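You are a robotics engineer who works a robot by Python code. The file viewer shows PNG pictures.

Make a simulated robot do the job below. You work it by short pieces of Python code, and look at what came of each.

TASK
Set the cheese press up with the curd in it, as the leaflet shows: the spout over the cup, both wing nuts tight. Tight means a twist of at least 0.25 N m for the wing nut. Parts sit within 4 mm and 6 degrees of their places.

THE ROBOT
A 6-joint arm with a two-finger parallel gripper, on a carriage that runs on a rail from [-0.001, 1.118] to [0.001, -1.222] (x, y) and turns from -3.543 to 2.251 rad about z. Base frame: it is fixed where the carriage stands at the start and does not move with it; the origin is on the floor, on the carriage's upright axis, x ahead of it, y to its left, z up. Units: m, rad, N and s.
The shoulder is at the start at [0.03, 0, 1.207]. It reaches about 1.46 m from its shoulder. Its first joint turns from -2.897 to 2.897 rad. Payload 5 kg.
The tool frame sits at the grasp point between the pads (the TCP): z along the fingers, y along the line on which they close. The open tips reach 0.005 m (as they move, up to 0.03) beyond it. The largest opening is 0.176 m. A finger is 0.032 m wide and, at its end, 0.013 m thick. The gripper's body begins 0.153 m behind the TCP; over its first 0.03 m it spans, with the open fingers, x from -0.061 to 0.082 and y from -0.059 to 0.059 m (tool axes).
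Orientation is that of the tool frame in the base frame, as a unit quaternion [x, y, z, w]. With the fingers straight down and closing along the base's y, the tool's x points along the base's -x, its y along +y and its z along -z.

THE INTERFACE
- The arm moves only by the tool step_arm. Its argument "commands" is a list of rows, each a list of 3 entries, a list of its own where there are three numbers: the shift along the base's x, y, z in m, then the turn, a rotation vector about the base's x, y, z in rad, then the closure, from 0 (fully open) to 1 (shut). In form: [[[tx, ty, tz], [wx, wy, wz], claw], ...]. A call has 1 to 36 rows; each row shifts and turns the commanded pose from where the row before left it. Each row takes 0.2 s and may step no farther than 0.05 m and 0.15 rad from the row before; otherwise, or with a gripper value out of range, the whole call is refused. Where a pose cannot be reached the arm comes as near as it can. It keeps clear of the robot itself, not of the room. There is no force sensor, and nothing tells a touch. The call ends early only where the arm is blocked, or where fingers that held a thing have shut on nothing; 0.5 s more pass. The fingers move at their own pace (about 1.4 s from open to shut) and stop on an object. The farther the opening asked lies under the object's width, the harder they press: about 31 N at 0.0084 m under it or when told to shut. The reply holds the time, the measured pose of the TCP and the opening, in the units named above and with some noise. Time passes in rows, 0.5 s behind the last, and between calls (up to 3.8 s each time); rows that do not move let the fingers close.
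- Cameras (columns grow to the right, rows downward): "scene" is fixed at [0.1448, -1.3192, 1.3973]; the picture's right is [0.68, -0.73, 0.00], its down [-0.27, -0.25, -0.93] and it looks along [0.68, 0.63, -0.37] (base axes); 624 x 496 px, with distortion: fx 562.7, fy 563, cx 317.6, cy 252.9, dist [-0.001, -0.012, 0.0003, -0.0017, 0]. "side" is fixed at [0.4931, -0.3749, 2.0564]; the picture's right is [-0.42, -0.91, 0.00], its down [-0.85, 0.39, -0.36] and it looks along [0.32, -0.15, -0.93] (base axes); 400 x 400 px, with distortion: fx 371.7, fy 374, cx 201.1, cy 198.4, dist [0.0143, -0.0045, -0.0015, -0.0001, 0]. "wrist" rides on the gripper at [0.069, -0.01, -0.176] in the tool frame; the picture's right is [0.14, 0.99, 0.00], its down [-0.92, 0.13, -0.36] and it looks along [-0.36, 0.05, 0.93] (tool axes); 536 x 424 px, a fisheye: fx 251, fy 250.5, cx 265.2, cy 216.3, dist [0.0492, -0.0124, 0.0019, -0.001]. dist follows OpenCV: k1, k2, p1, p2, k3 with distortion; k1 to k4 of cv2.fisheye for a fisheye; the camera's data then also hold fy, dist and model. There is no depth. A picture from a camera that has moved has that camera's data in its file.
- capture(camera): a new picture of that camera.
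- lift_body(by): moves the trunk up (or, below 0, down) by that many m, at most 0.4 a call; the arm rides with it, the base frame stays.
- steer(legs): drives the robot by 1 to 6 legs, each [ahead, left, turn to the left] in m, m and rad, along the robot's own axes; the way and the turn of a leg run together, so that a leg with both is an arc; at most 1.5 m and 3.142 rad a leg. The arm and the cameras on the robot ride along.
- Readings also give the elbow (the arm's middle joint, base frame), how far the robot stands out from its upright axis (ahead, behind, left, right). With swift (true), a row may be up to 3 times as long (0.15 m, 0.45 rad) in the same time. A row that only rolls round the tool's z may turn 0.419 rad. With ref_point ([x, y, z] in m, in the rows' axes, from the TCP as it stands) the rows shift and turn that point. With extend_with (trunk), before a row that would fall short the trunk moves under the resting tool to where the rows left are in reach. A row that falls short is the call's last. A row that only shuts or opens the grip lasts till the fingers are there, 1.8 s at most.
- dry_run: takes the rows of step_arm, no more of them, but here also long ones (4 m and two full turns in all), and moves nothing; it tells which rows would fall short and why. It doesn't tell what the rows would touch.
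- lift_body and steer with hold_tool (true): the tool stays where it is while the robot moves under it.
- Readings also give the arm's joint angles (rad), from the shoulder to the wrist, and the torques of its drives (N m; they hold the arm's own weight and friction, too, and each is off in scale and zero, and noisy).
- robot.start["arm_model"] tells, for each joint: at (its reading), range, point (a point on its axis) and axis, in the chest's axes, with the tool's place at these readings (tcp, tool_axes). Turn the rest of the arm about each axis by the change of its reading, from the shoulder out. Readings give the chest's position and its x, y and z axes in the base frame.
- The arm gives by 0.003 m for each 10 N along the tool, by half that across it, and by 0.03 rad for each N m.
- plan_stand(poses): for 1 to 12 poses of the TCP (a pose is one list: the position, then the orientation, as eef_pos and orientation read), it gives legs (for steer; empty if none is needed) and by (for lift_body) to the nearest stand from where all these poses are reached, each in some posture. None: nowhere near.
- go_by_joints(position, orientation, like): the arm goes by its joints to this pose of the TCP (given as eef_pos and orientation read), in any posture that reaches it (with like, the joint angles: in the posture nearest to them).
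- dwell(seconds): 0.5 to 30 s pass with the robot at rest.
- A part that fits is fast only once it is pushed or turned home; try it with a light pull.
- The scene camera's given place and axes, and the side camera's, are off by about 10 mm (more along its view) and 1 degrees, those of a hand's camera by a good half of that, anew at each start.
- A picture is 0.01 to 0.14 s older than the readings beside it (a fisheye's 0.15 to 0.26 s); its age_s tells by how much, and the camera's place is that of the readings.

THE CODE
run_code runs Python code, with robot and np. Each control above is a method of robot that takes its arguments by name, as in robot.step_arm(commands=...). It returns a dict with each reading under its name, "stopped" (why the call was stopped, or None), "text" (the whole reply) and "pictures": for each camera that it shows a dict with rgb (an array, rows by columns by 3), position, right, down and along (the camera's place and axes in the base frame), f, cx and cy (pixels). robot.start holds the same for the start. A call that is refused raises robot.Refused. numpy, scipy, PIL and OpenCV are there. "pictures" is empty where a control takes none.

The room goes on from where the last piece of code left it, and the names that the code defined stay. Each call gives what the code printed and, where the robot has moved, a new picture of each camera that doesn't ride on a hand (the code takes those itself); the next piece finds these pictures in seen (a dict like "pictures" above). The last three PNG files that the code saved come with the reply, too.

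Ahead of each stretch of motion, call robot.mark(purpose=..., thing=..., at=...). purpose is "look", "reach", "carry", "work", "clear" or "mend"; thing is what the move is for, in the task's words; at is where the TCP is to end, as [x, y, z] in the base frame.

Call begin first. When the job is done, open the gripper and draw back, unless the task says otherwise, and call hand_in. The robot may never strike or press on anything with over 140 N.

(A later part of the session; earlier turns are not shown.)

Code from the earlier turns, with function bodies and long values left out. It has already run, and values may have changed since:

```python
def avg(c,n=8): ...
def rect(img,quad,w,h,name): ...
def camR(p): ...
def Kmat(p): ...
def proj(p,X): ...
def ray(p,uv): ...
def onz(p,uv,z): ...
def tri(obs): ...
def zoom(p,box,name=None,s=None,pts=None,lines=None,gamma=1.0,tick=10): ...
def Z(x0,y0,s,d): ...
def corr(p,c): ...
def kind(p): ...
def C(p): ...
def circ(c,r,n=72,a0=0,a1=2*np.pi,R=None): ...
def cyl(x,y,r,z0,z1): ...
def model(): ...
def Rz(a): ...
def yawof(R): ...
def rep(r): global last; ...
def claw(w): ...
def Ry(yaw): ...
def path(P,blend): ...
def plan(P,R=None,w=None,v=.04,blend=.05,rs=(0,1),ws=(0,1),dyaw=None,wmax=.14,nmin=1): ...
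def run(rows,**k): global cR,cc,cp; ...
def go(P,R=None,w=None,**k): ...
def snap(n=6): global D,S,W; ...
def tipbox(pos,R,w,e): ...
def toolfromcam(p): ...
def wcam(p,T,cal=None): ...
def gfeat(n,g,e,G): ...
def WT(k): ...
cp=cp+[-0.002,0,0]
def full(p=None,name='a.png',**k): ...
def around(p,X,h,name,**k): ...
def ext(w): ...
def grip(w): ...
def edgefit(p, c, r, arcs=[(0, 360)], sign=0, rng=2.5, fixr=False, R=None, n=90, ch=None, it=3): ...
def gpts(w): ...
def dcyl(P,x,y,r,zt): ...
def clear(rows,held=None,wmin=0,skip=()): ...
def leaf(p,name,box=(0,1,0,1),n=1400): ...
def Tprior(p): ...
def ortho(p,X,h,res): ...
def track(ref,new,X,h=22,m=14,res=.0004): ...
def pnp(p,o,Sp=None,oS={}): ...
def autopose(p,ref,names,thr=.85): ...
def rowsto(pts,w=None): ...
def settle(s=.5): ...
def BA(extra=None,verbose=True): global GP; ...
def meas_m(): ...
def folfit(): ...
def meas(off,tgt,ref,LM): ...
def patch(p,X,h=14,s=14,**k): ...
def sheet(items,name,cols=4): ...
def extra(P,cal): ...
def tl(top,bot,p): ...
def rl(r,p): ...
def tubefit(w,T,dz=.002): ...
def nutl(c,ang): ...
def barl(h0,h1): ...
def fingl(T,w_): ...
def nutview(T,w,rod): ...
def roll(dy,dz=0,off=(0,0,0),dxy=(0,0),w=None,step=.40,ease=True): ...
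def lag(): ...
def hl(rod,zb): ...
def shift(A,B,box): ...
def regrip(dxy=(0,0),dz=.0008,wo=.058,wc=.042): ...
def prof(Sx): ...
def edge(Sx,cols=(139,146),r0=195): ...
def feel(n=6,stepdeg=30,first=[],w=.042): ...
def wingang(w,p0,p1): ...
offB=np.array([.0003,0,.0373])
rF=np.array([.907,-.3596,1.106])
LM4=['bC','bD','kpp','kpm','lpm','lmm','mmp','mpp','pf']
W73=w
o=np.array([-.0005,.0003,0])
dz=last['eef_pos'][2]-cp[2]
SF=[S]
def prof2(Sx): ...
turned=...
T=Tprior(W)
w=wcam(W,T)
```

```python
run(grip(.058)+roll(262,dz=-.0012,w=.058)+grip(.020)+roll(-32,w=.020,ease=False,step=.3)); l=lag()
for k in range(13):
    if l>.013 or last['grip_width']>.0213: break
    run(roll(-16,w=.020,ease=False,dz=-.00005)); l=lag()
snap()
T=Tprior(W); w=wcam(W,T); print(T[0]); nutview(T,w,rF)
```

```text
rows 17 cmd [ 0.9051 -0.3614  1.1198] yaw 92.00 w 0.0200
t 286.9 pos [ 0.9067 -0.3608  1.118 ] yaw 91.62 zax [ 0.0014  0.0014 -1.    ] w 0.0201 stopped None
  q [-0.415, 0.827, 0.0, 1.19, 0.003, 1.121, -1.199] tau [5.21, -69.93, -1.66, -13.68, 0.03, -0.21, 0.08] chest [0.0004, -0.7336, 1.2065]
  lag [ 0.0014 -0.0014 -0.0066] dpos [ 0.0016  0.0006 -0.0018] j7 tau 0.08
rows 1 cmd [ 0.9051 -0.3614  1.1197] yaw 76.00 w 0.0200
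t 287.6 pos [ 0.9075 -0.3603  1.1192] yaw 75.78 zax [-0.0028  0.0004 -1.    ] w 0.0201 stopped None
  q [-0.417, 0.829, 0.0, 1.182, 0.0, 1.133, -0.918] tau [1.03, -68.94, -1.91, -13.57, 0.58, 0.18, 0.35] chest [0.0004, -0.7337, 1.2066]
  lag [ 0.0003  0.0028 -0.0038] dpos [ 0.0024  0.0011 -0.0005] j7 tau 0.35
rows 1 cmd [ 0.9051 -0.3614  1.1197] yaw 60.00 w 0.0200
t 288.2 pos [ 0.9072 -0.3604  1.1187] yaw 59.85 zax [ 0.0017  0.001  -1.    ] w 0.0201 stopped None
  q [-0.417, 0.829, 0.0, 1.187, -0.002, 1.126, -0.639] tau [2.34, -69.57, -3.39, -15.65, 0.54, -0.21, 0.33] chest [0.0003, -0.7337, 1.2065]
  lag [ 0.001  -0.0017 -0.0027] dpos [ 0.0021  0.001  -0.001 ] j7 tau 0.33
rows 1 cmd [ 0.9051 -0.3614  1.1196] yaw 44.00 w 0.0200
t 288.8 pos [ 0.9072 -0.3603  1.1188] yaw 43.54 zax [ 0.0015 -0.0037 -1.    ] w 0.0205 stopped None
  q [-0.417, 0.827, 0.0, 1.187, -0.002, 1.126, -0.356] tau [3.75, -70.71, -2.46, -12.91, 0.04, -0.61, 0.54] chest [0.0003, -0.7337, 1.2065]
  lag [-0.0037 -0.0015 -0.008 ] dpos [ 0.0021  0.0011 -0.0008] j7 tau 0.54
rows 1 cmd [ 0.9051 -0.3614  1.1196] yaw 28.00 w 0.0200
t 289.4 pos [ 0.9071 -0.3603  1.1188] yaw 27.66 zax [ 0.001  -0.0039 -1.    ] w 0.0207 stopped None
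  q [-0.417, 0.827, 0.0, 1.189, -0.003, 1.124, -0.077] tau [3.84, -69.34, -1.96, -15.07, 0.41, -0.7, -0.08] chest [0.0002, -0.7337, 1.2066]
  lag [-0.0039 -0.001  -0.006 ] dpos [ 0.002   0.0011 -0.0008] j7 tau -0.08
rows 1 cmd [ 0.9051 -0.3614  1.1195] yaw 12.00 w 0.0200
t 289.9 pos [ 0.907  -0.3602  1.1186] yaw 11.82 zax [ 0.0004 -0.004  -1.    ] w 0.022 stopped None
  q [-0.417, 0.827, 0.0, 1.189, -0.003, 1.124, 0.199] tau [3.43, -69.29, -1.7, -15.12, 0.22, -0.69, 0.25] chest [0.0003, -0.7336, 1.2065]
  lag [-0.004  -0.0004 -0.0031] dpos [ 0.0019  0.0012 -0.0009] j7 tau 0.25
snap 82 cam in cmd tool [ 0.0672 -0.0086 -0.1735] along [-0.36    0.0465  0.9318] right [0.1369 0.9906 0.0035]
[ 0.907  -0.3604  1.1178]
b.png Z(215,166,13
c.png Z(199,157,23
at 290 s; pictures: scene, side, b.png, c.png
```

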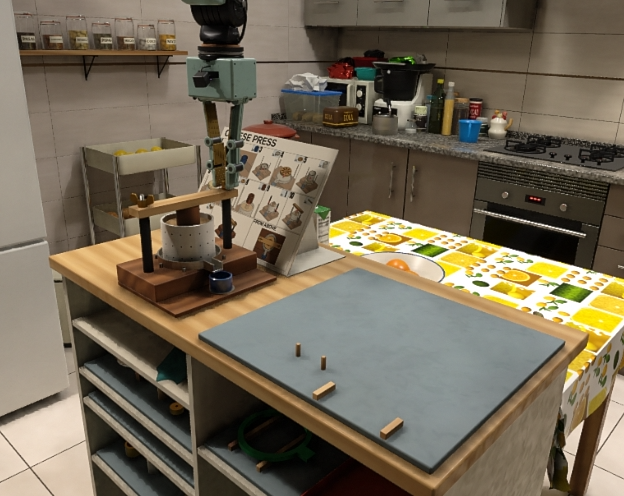

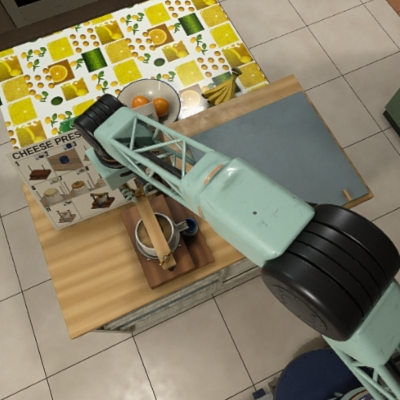

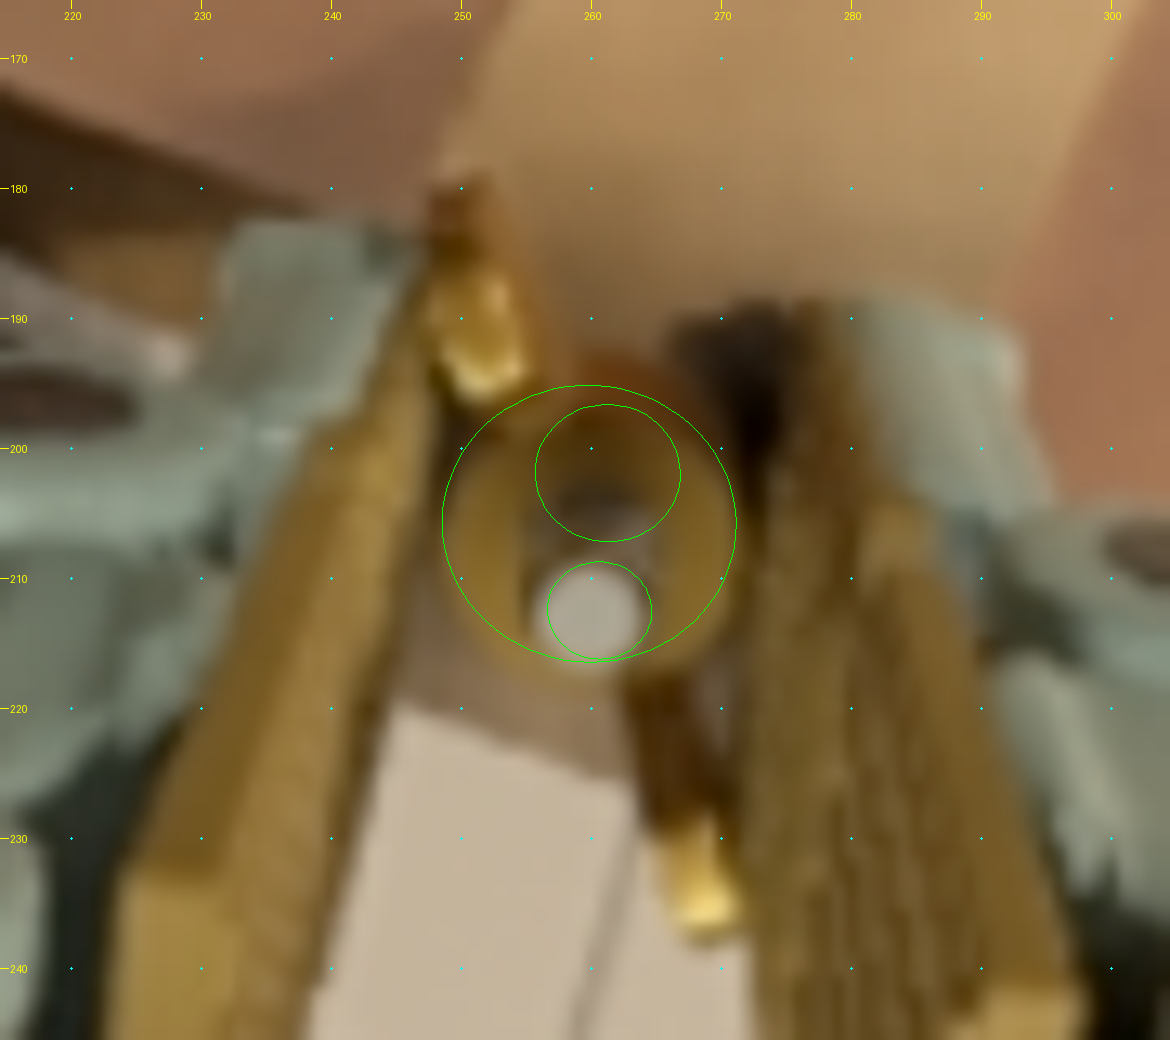

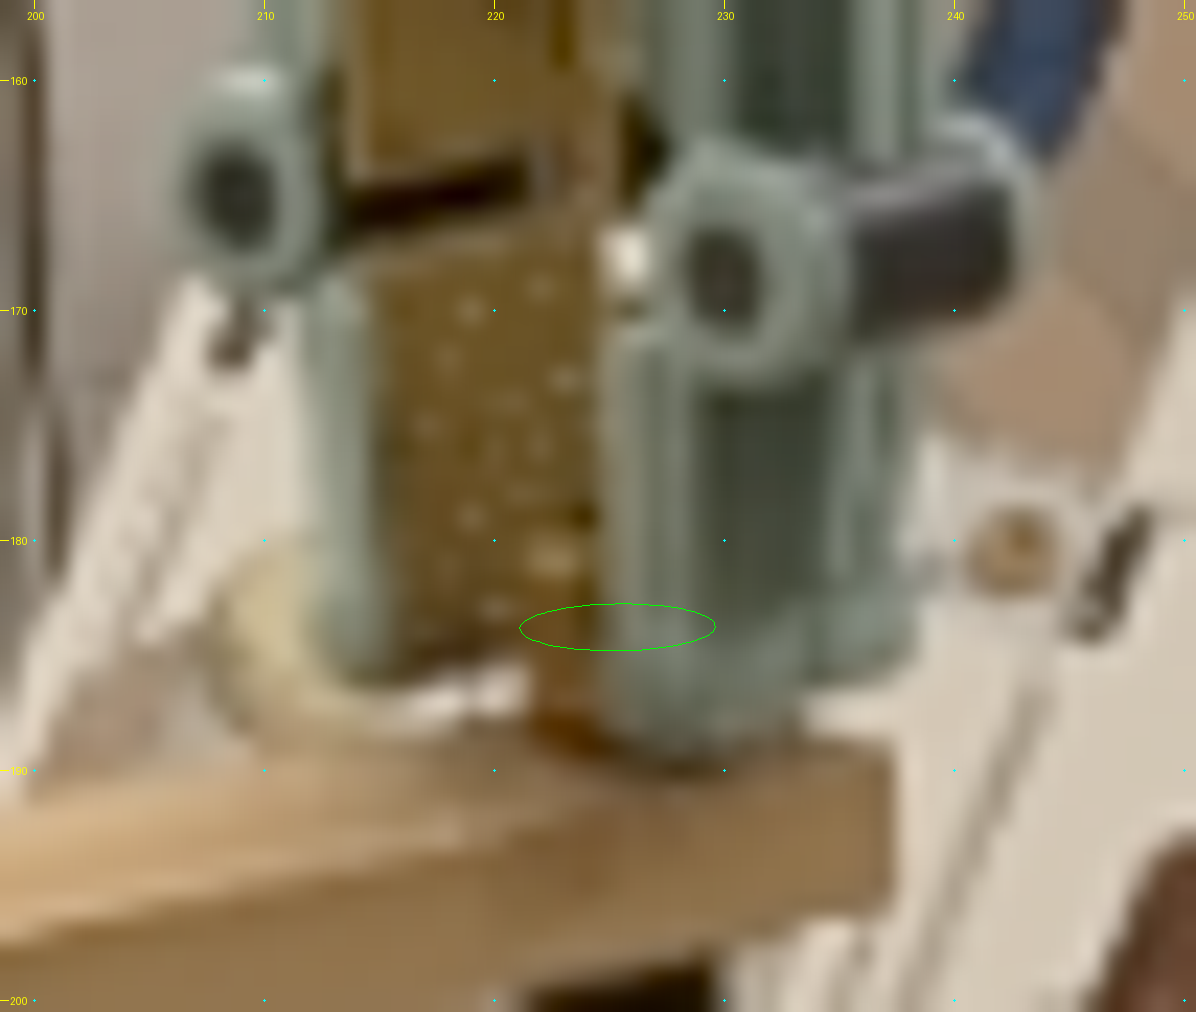

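```python
print(wingang(w,(251.2,191.2),(268.3,233.3)))
run(roll(-8,w=.020,ease=False,step=.08)+grip(.0165)); lag(); settle(); lag()
snap()
T=Tprior(W); w=wcam(W,T); print(T[0]); nutview(T,w,rF)
```

```text
-49.494996942635474
rows 3 cmd [ 0.9051 -0.3614  1.1195] yaw 4.00 w 0.0165
t 291.5 pos [ 0.9068 -0.3603  1.1185] yaw 4.36 zax [ 0.0021 -0.0019 -1.    ] w 0.0213 stopped None
  q [-0.417, 0.829, 0.0, 1.189, -0.002, 1.126, 0.328] tau [2.93, -67.7, 1.91, -15.87, 1.02, -0.57, 0.98] chest [0.0003, -0.7337, 1.2065]
  lag [-0.0019 -0.0021  0.0062] dpos [ 0.0017  0.0011 -0.001 ] j7 tau 0.98
t 292.0 pos [ 0.9068 -0.3603  1.1185] yaw 4.36 zax [ 0.0001 -0.002  -1.    ] w 0.0213 stopped None
  q [-0.417, 0.829, 0.0, 1.187, 0.0, 1.127, 0.328] tau [2.85, -67.59, -3.54, -14.91, 0.73, -0.59, 0.12] chest [0.0003, -0.7337, 1.2065]
  lag [-0.002  -0.0001  0.0062] dpos [ 0.0017  0.0011 -0.001 ] j7 tau 0.12
snap 83 cam in cmd tool [ 0.0679 -0.0089 -0.1754] along [-0.3574  0.0516  0.9325] right [0.1464 0.9892 0.0015]
[ 0.9064 -0.3603  1.1187]
b.png Z(215,166,13
c.png Z(199,157,23
at 292 s; pictures: scene, side, b.png, c.png
```

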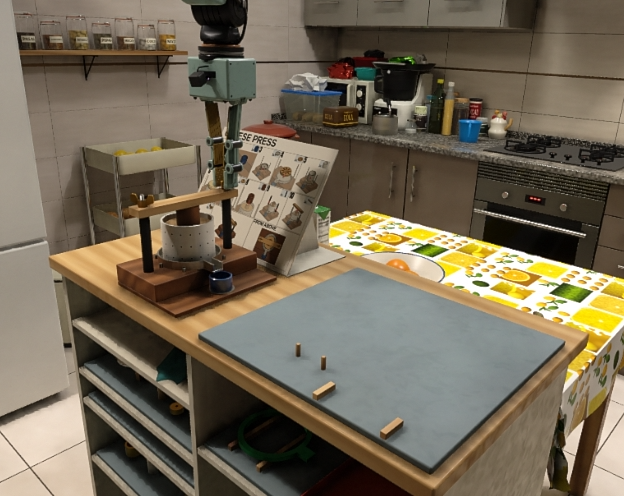

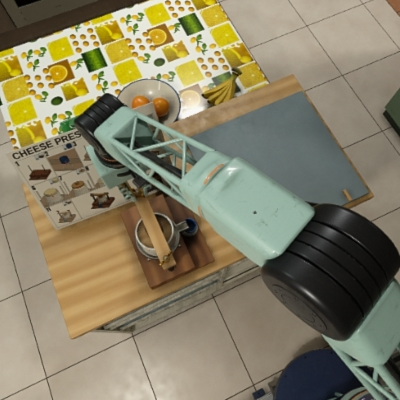

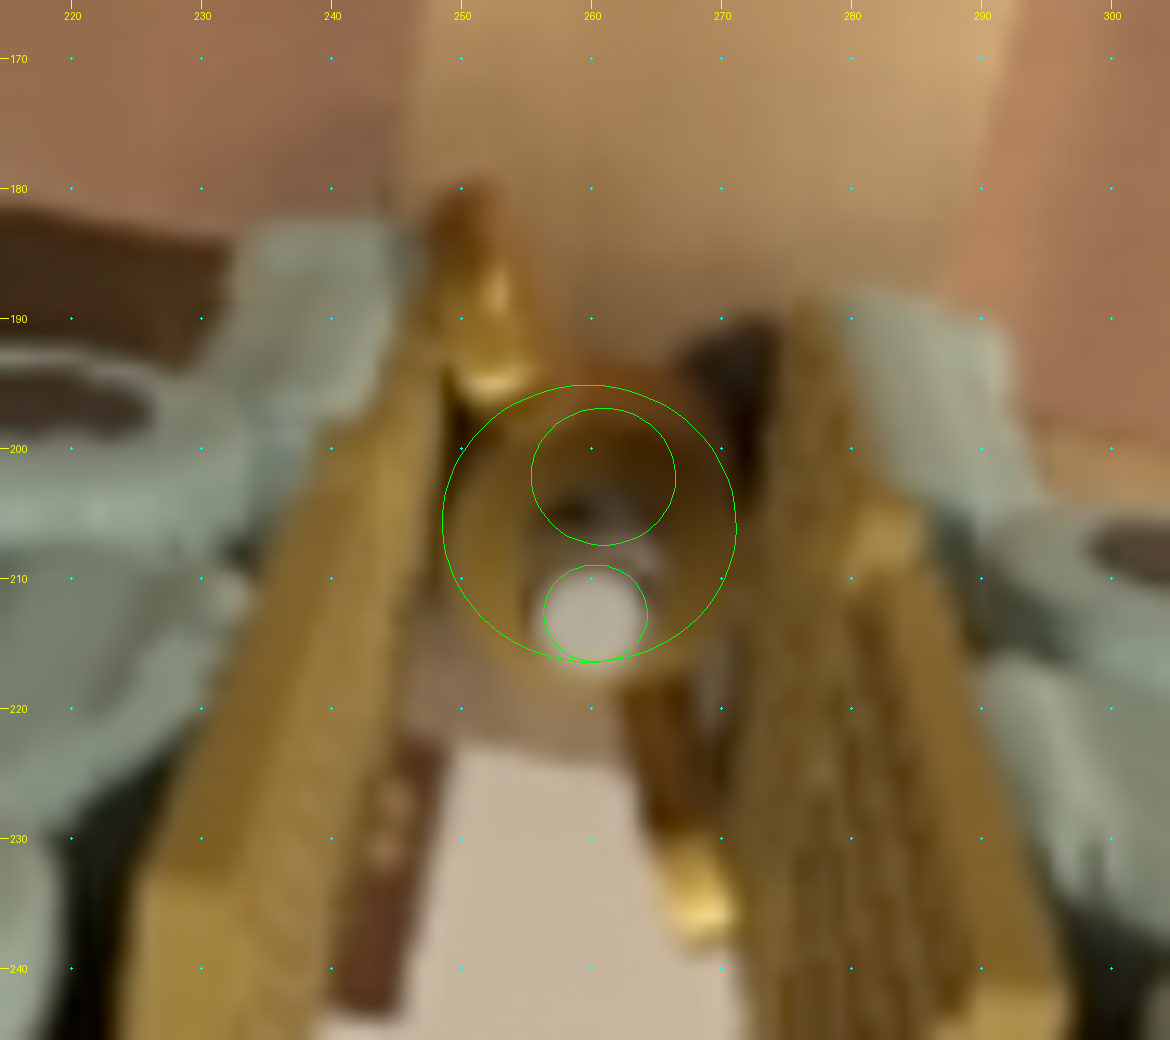

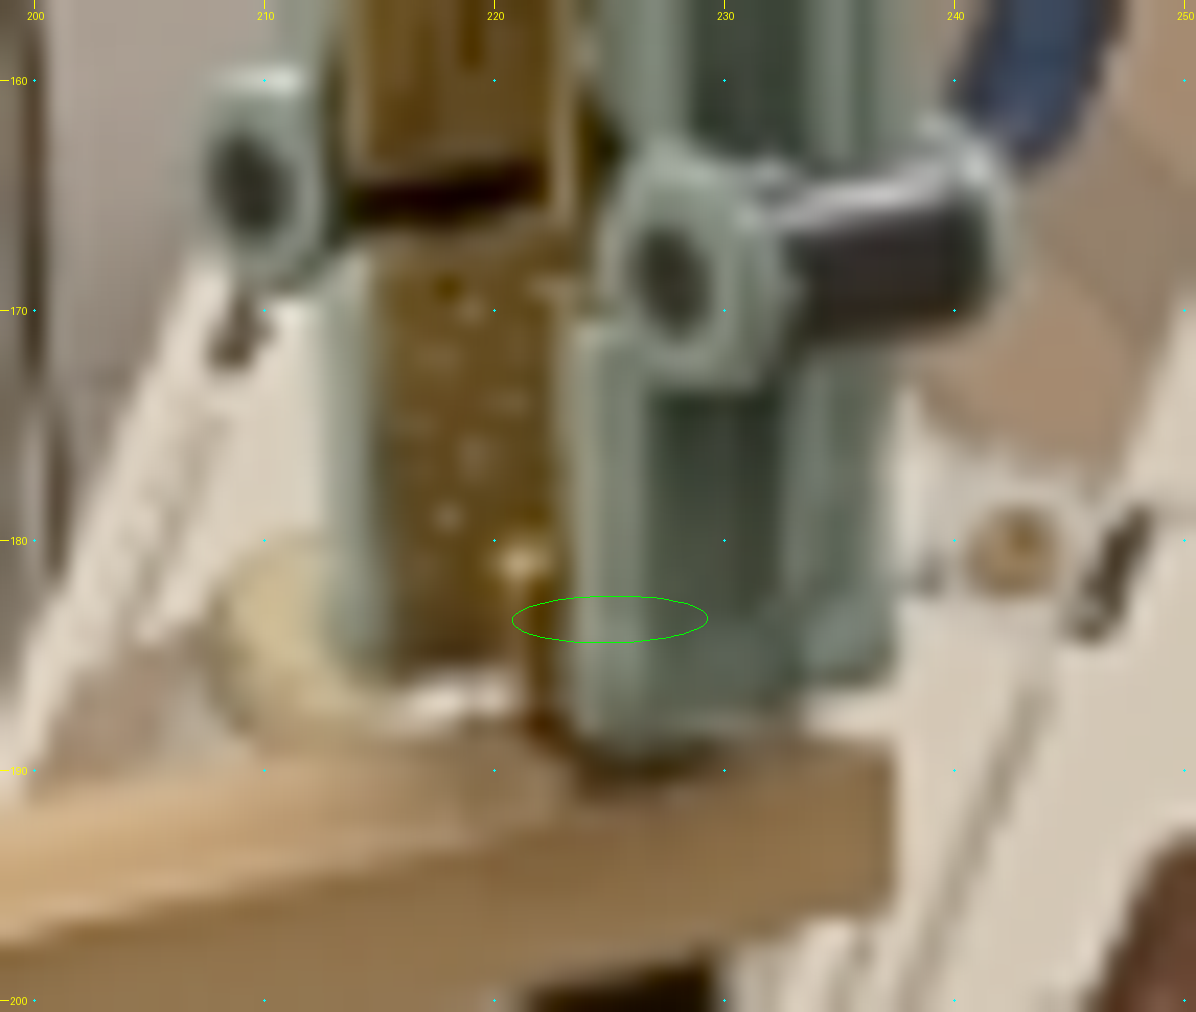

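```python
print(wingang(w,(251.7,191.2),(268.1,233.8)))
R7=[]
for k in range(4):
    run(roll(-2,w=.0165,ease=False)); l=lag(); R7.append((l,last['joint torques'][6],last['grip_width']))
    if last['grip_width']>.0255 or l>.022: break
print(np.array(R7),np.mean(R7,0))
snap()
T=Tprior(W); w=wcam(W,T); print(T[0]); nutview(T,w,rF)
```

```text
-57.95545784005737
rows 1 cmd [ 0.9051 -0.3614  1.1195] yaw 2.00 w 0.0165
t 292.5 pos [ 0.9068 -0.3603  1.1185] yaw 2.64 zax [-0.002 -0.002 -1.   ] w 0.0213 stopped None
  q [-0.417, 0.829, 0.0, 1.187, -0.002, 1.127, 0.358] tau [1.37, -69.67, -2.07, -14.17, 0.95, -1.93, 0.49] chest [-0.0, -0.7338, 1.2066]
  lag [-0.002   0.002   0.0111] dpos [ 0.0017  0.0011 -0.001 ] j7 tau 0.49
rows 1 cmd [ 0.9051 -0.3614  1.1195] yaw -0.00 w 0.0165
t 292.9 pos [ 0.9068 -0.3603  1.1185] yaw 1.03 zax [-0.002 -0.    -1.   ] w 0.0213 stopped None
  q [-0.417, 0.829, 0.0, 1.187, -0.002, 1.127, 0.387] tau [2.74, -71.9, -3.38, -15.73, 1.12, -1.42, 0.7] chest [0.0002, -0.7338, 1.2065]
  lag [0.    0.002 0.018] dpos [ 0.0017  0.0011 -0.001 ] j7 tau 0.7
rows 1 cmd [ 0.9051 -0.3614  1.1195] yaw -2.00 w 0.0165
t 293.4 pos [ 0.9068 -0.3602  1.1185] yaw -1.03 zax [-0.0001 -0.006  -1.    ] w 0.0212 stopped None
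  q [-0.417, 0.829, 0.0, 1.185, -0.002, 1.129, 0.424] tau [2.09, -70.03, -0.52, -17.99, 1.14, -1.28, 0.75] chest [0.0002, -0.7337, 1.2065]
  lag [-0.006   0.0001  0.0169] dpos [ 0.0017  0.0012 -0.001 ] j7 tau 0.75
rows 1 cmd [ 0.9051 -0.3614  1.1195] yaw -4.00 w 0.0165
t 293.8 pos [ 0.9068 -0.3602  1.1185] yaw -2.86 zax [-0.002  0.    -1.   ] w 0.0212 stopped None
  q [-0.417, 0.829, 0.0, 1.185, 0.0, 1.129, 0.456] tau [4.31, -68.36, -2.51, -14.21, 0.15, -0.82, 0.49] chest [0.0002, -0.7336, 1.2065]
  lag [0.0001 0.002  0.0198] dpos [ 0.0017  0.0012 -0.001 ] j7 tau 0.49
[[0.0111 0.49   0.0213]
 [0.018  0.7    0.0213]
 [0.0169 0.75   0.0212]
 [0.0198 0.49   0.0212]] [0.0165 0.6075 0.0212]
snap 84 cam in cmd tool [ 0.0668 -0.0093 -0.1746] along [-0.3547  0.0546  0.9334] right [0.1555 0.9879 0.0013]
[ 0.9067 -0.3602  1.1182]
b.png Z(215,166,13
c.png Z(199,157,23
at 294 s; pictures: scene, side, b.png, c.png
```

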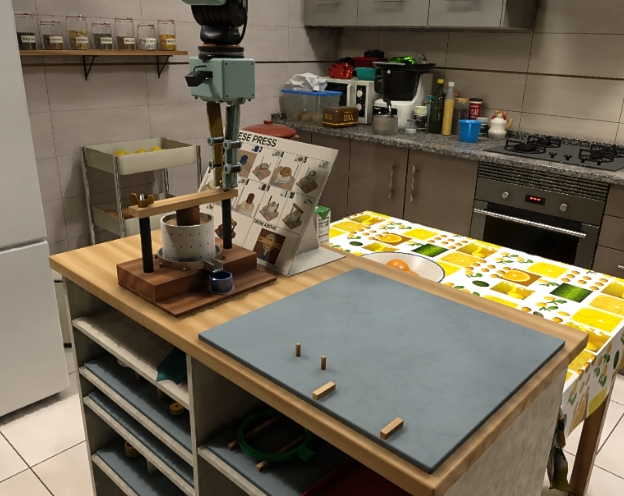

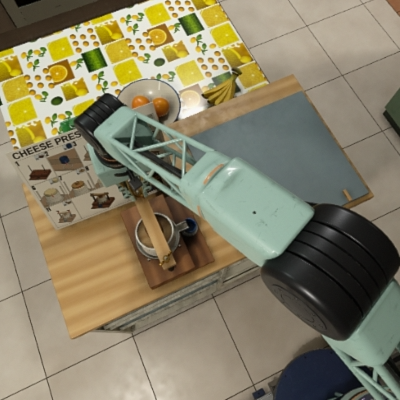

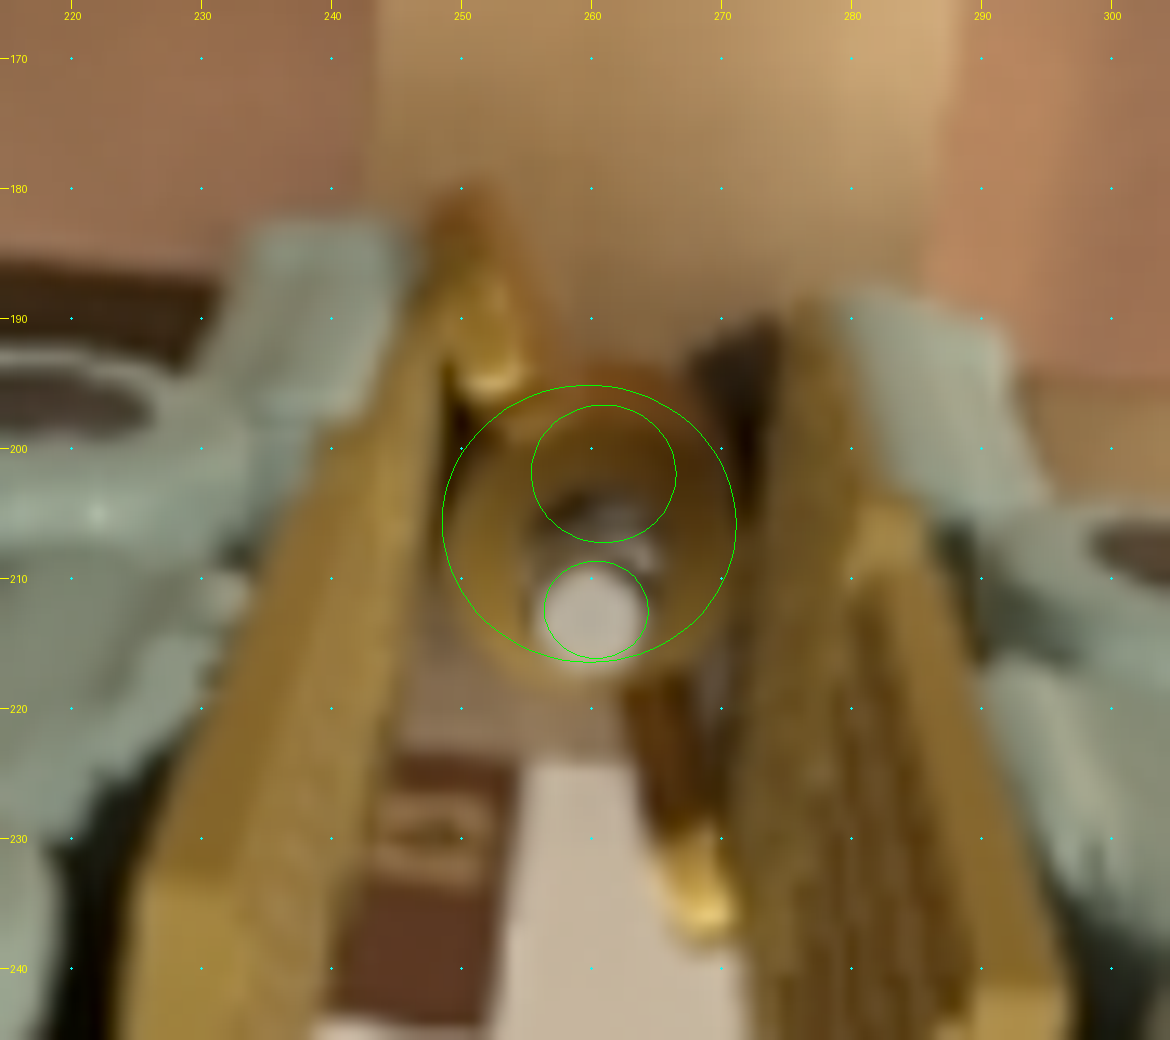

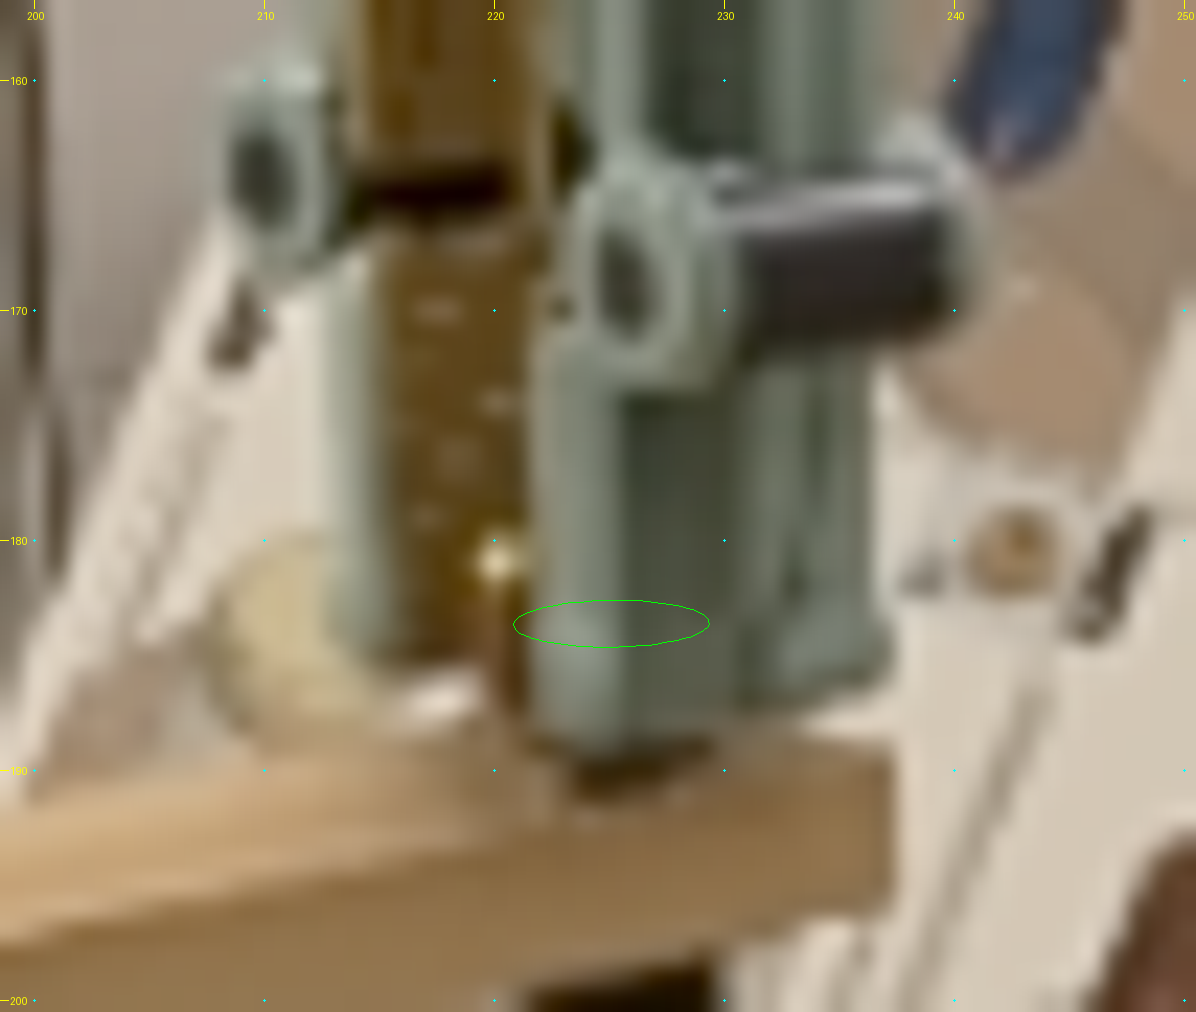

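```python
R8=[]
for k in range(2):
    run(roll(-4,w=.0165,ease=False)); l=lag(); R8.append((l,last['joint torques'][6],last['grip_width']))
    if last['grip_width']>.024 or l>.03: break
settle(); lag()
snap()
T=Tprior(W); w=wcam(W,T); print(T[0]); nutview(T,w,rF)
```

```text
rows 1 cmd [ 0.9051 -0.3614  1.1195] yaw -8.00 w 0.0165
t 294.3 pos [ 0.907  -0.3601  1.1185] yaw -6.77 zax [-0.0041 -0.0018 -1.    ] w 0.022 stopped None
  q [-0.417, 0.831, 0.0, 1.182, 0.0, 1.133, 0.525] tau [6.34, -70.93, -2.86, -17.02, 0.72, -1.69, 1.13] chest [0.0002, -0.7337, 1.2065]
  lag [-0.0017  0.0041  0.0215] dpos [ 0.0019  0.0013 -0.001 ] j7 tau 1.13
rows 1 cmd [ 0.9051 -0.3614  1.1195] yaw -12.00 w 0.0165
t 294.7 pos [ 0.9071 -0.36    1.1185] yaw -10.56 zax [-0.0043 -0.0036 -1.    ] w 0.0221 stopped None
  q [-0.417, 0.833, 0.0, 1.18, 0.0, 1.134, 0.59] tau [1.74, -71.17, -3.23, -14.89, 0.83, -1.89, 1.04] chest [0.0002, -0.7337, 1.2065]
  lag [-0.0036  0.0044  0.0252] dpos [ 0.002   0.0014 -0.001 ] j7 tau 1.04
t 295.2 pos [ 0.9071 -0.36    1.1185] yaw -10.78 zax [-0.0042 -0.0016 -1.    ] w 0.0221 stopped None
  q [-0.417, 0.833, 0.0, 1.18, 0.0, 1.134, 0.592] tau [2.94, -70.37, -2.88, -16.58, 1.17, -1.18, 0.98] chest [0.0002, -0.7337, 1.2065]
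  lag [-0.0016  0.0042  0.0212] dpos [ 0.002   0.0014 -0.001 ] j7 tau 0.98
snap 85 cam in cmd tool [ 0.0675 -0.0088 -0.1757] along [-0.3536  0.0553  0.9337] right [0.1603 0.987  0.0023]
[ 0.9066 -0.3599  1.1187]
b.png Z(215,166,13
c.png Z(199,157,23
at 295 s; pictures: scene, side, b.png, c.png
```

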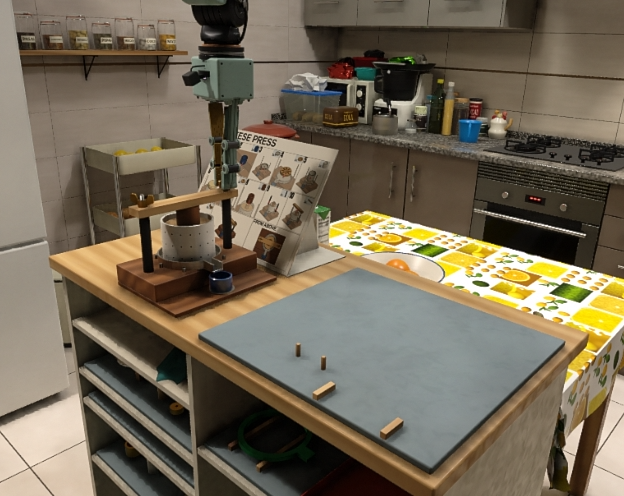

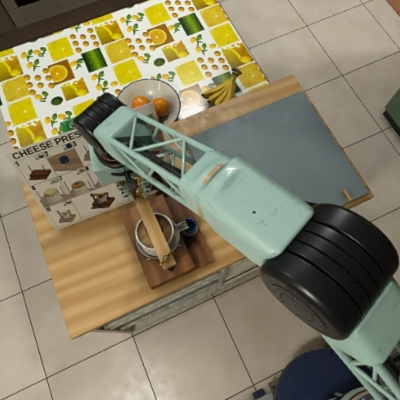

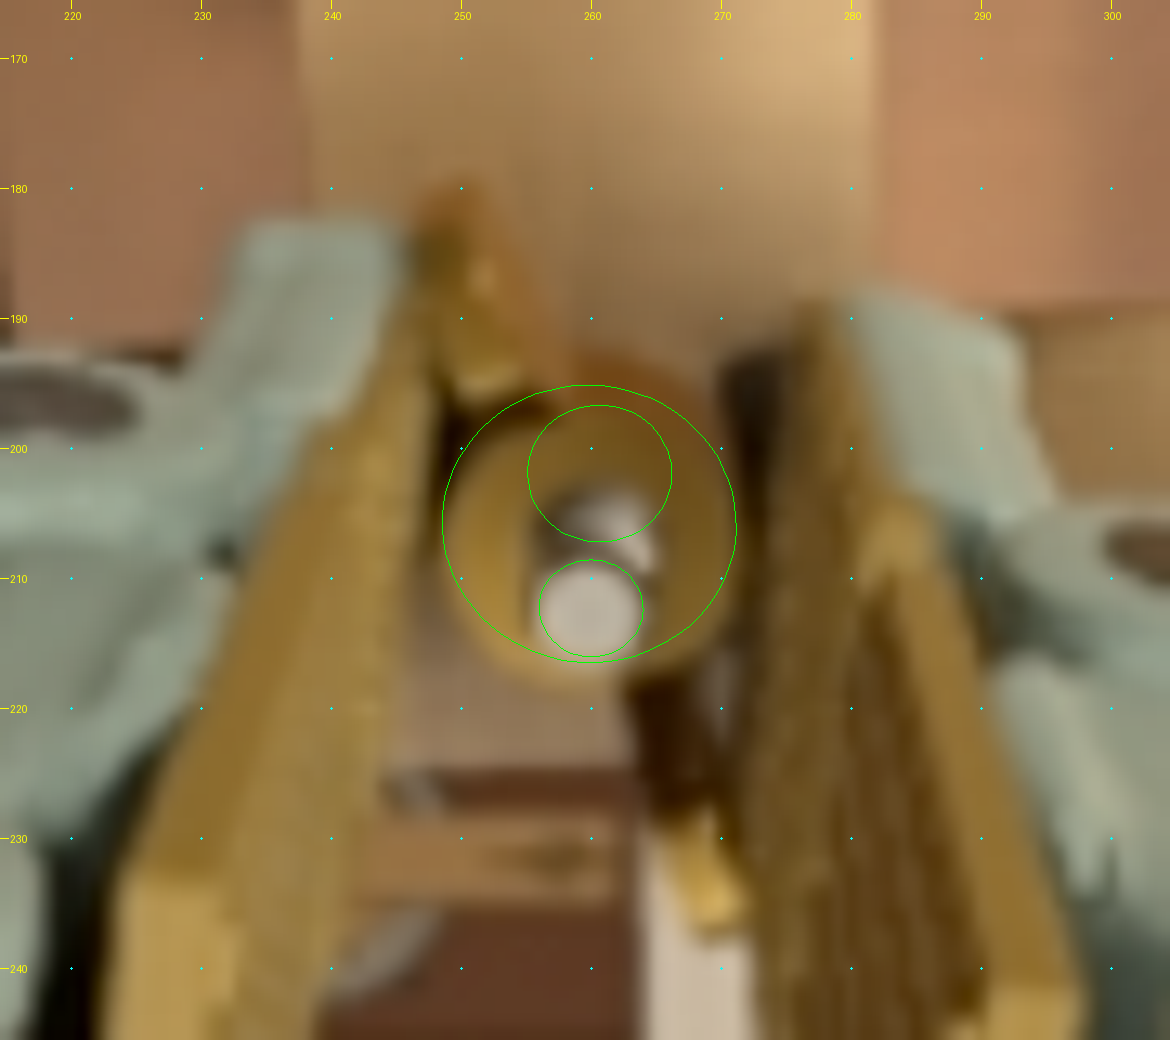

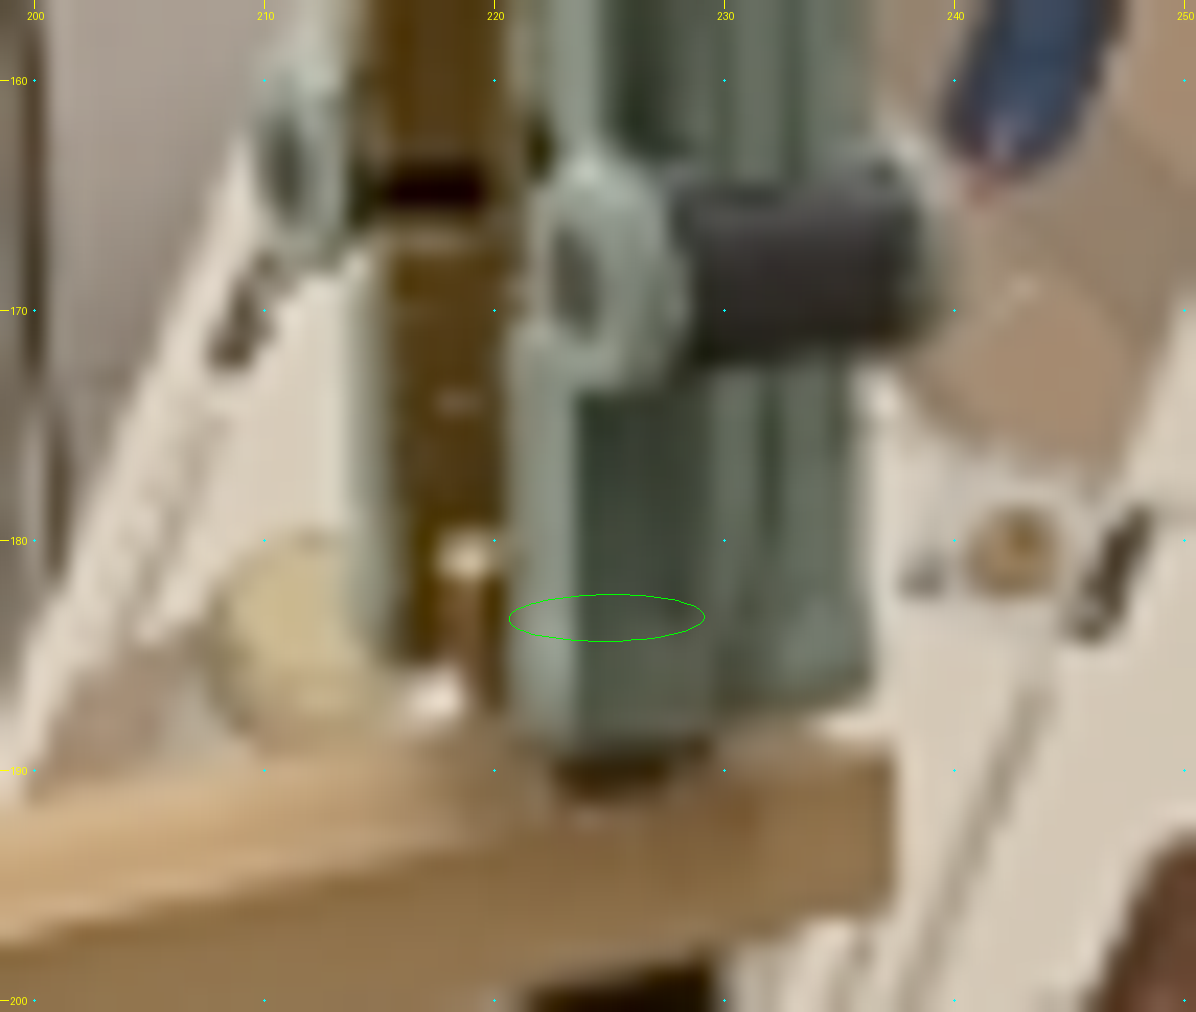

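```python
end=[.82,-.53,1.28]
robot.mark(purpose='clear',thing='wing nut',at=end)
run(grip(.04))
rows=plan([[cp[0],cp[1],1.20],end],w=.10,ws=(.25,1),blend=.04); clear(rows)
run(rows); snap()
T=Tprior(W); w=wcam(W,T)
around(C(S),np.array([0.807,-0.38,1.0]),(100,85),'a.png',gamma=.8)
around(w,np.array([0.807,-0.38,1.0]),(95,100),'b.png',gamma=.8)
around(C(D),np.array([0.807,-0.38,1.0]),(65,65),'c.png',gamma=.8)
```

```text
rows 1 cmd [ 0.9051 -0.3614  1.1195] yaw -12.00 w 0.0400
t 296.0 pos [ 0.9072 -0.36    1.1186] yaw -12.29 zax [-0.0042 -0.0016 -1.    ] w 0.0405 stopped None
  q [-0.417, 0.833, 0.0, 1.182, 0.0, 1.134, 0.616] tau [3.56, -69.83, -3.18, -17.28, 0.57, -0.62, 0.39] chest [0.0003, -0.7336, 1.2065]
clearance {'rF': (13, 0)} rows 9
rows 9 cmd [ 0.82 -0.53  1.28] yaw -12.00 w 0.1000
t 298.3 pos [ 0.8226 -0.5278  1.2796] yaw -12.29 zax [ 0.0022  0.0018 -1.    ] w 0.1003 stopped None
  q [-0.267, 0.525, 0.0, 1.429, 0.002, 1.183, 0.466] tau [3.17, -55.43, -2.83, -13.78, 0.32, -0.69, 0.36] chest [0.0004, -0.7335, 1.2065]
snap 86 cam in cmd tool [ 0.0666 -0.0075 -0.1757] along [-0.3598  0.051   0.9317] right [ 0.1346  0.991  -0.0023]
a.png Z(94,152,6
b.png Z(249,46,6
c.png Z(97,166,9
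at 298 s; pictures: scene, side, a.png, b.png, c.png
```

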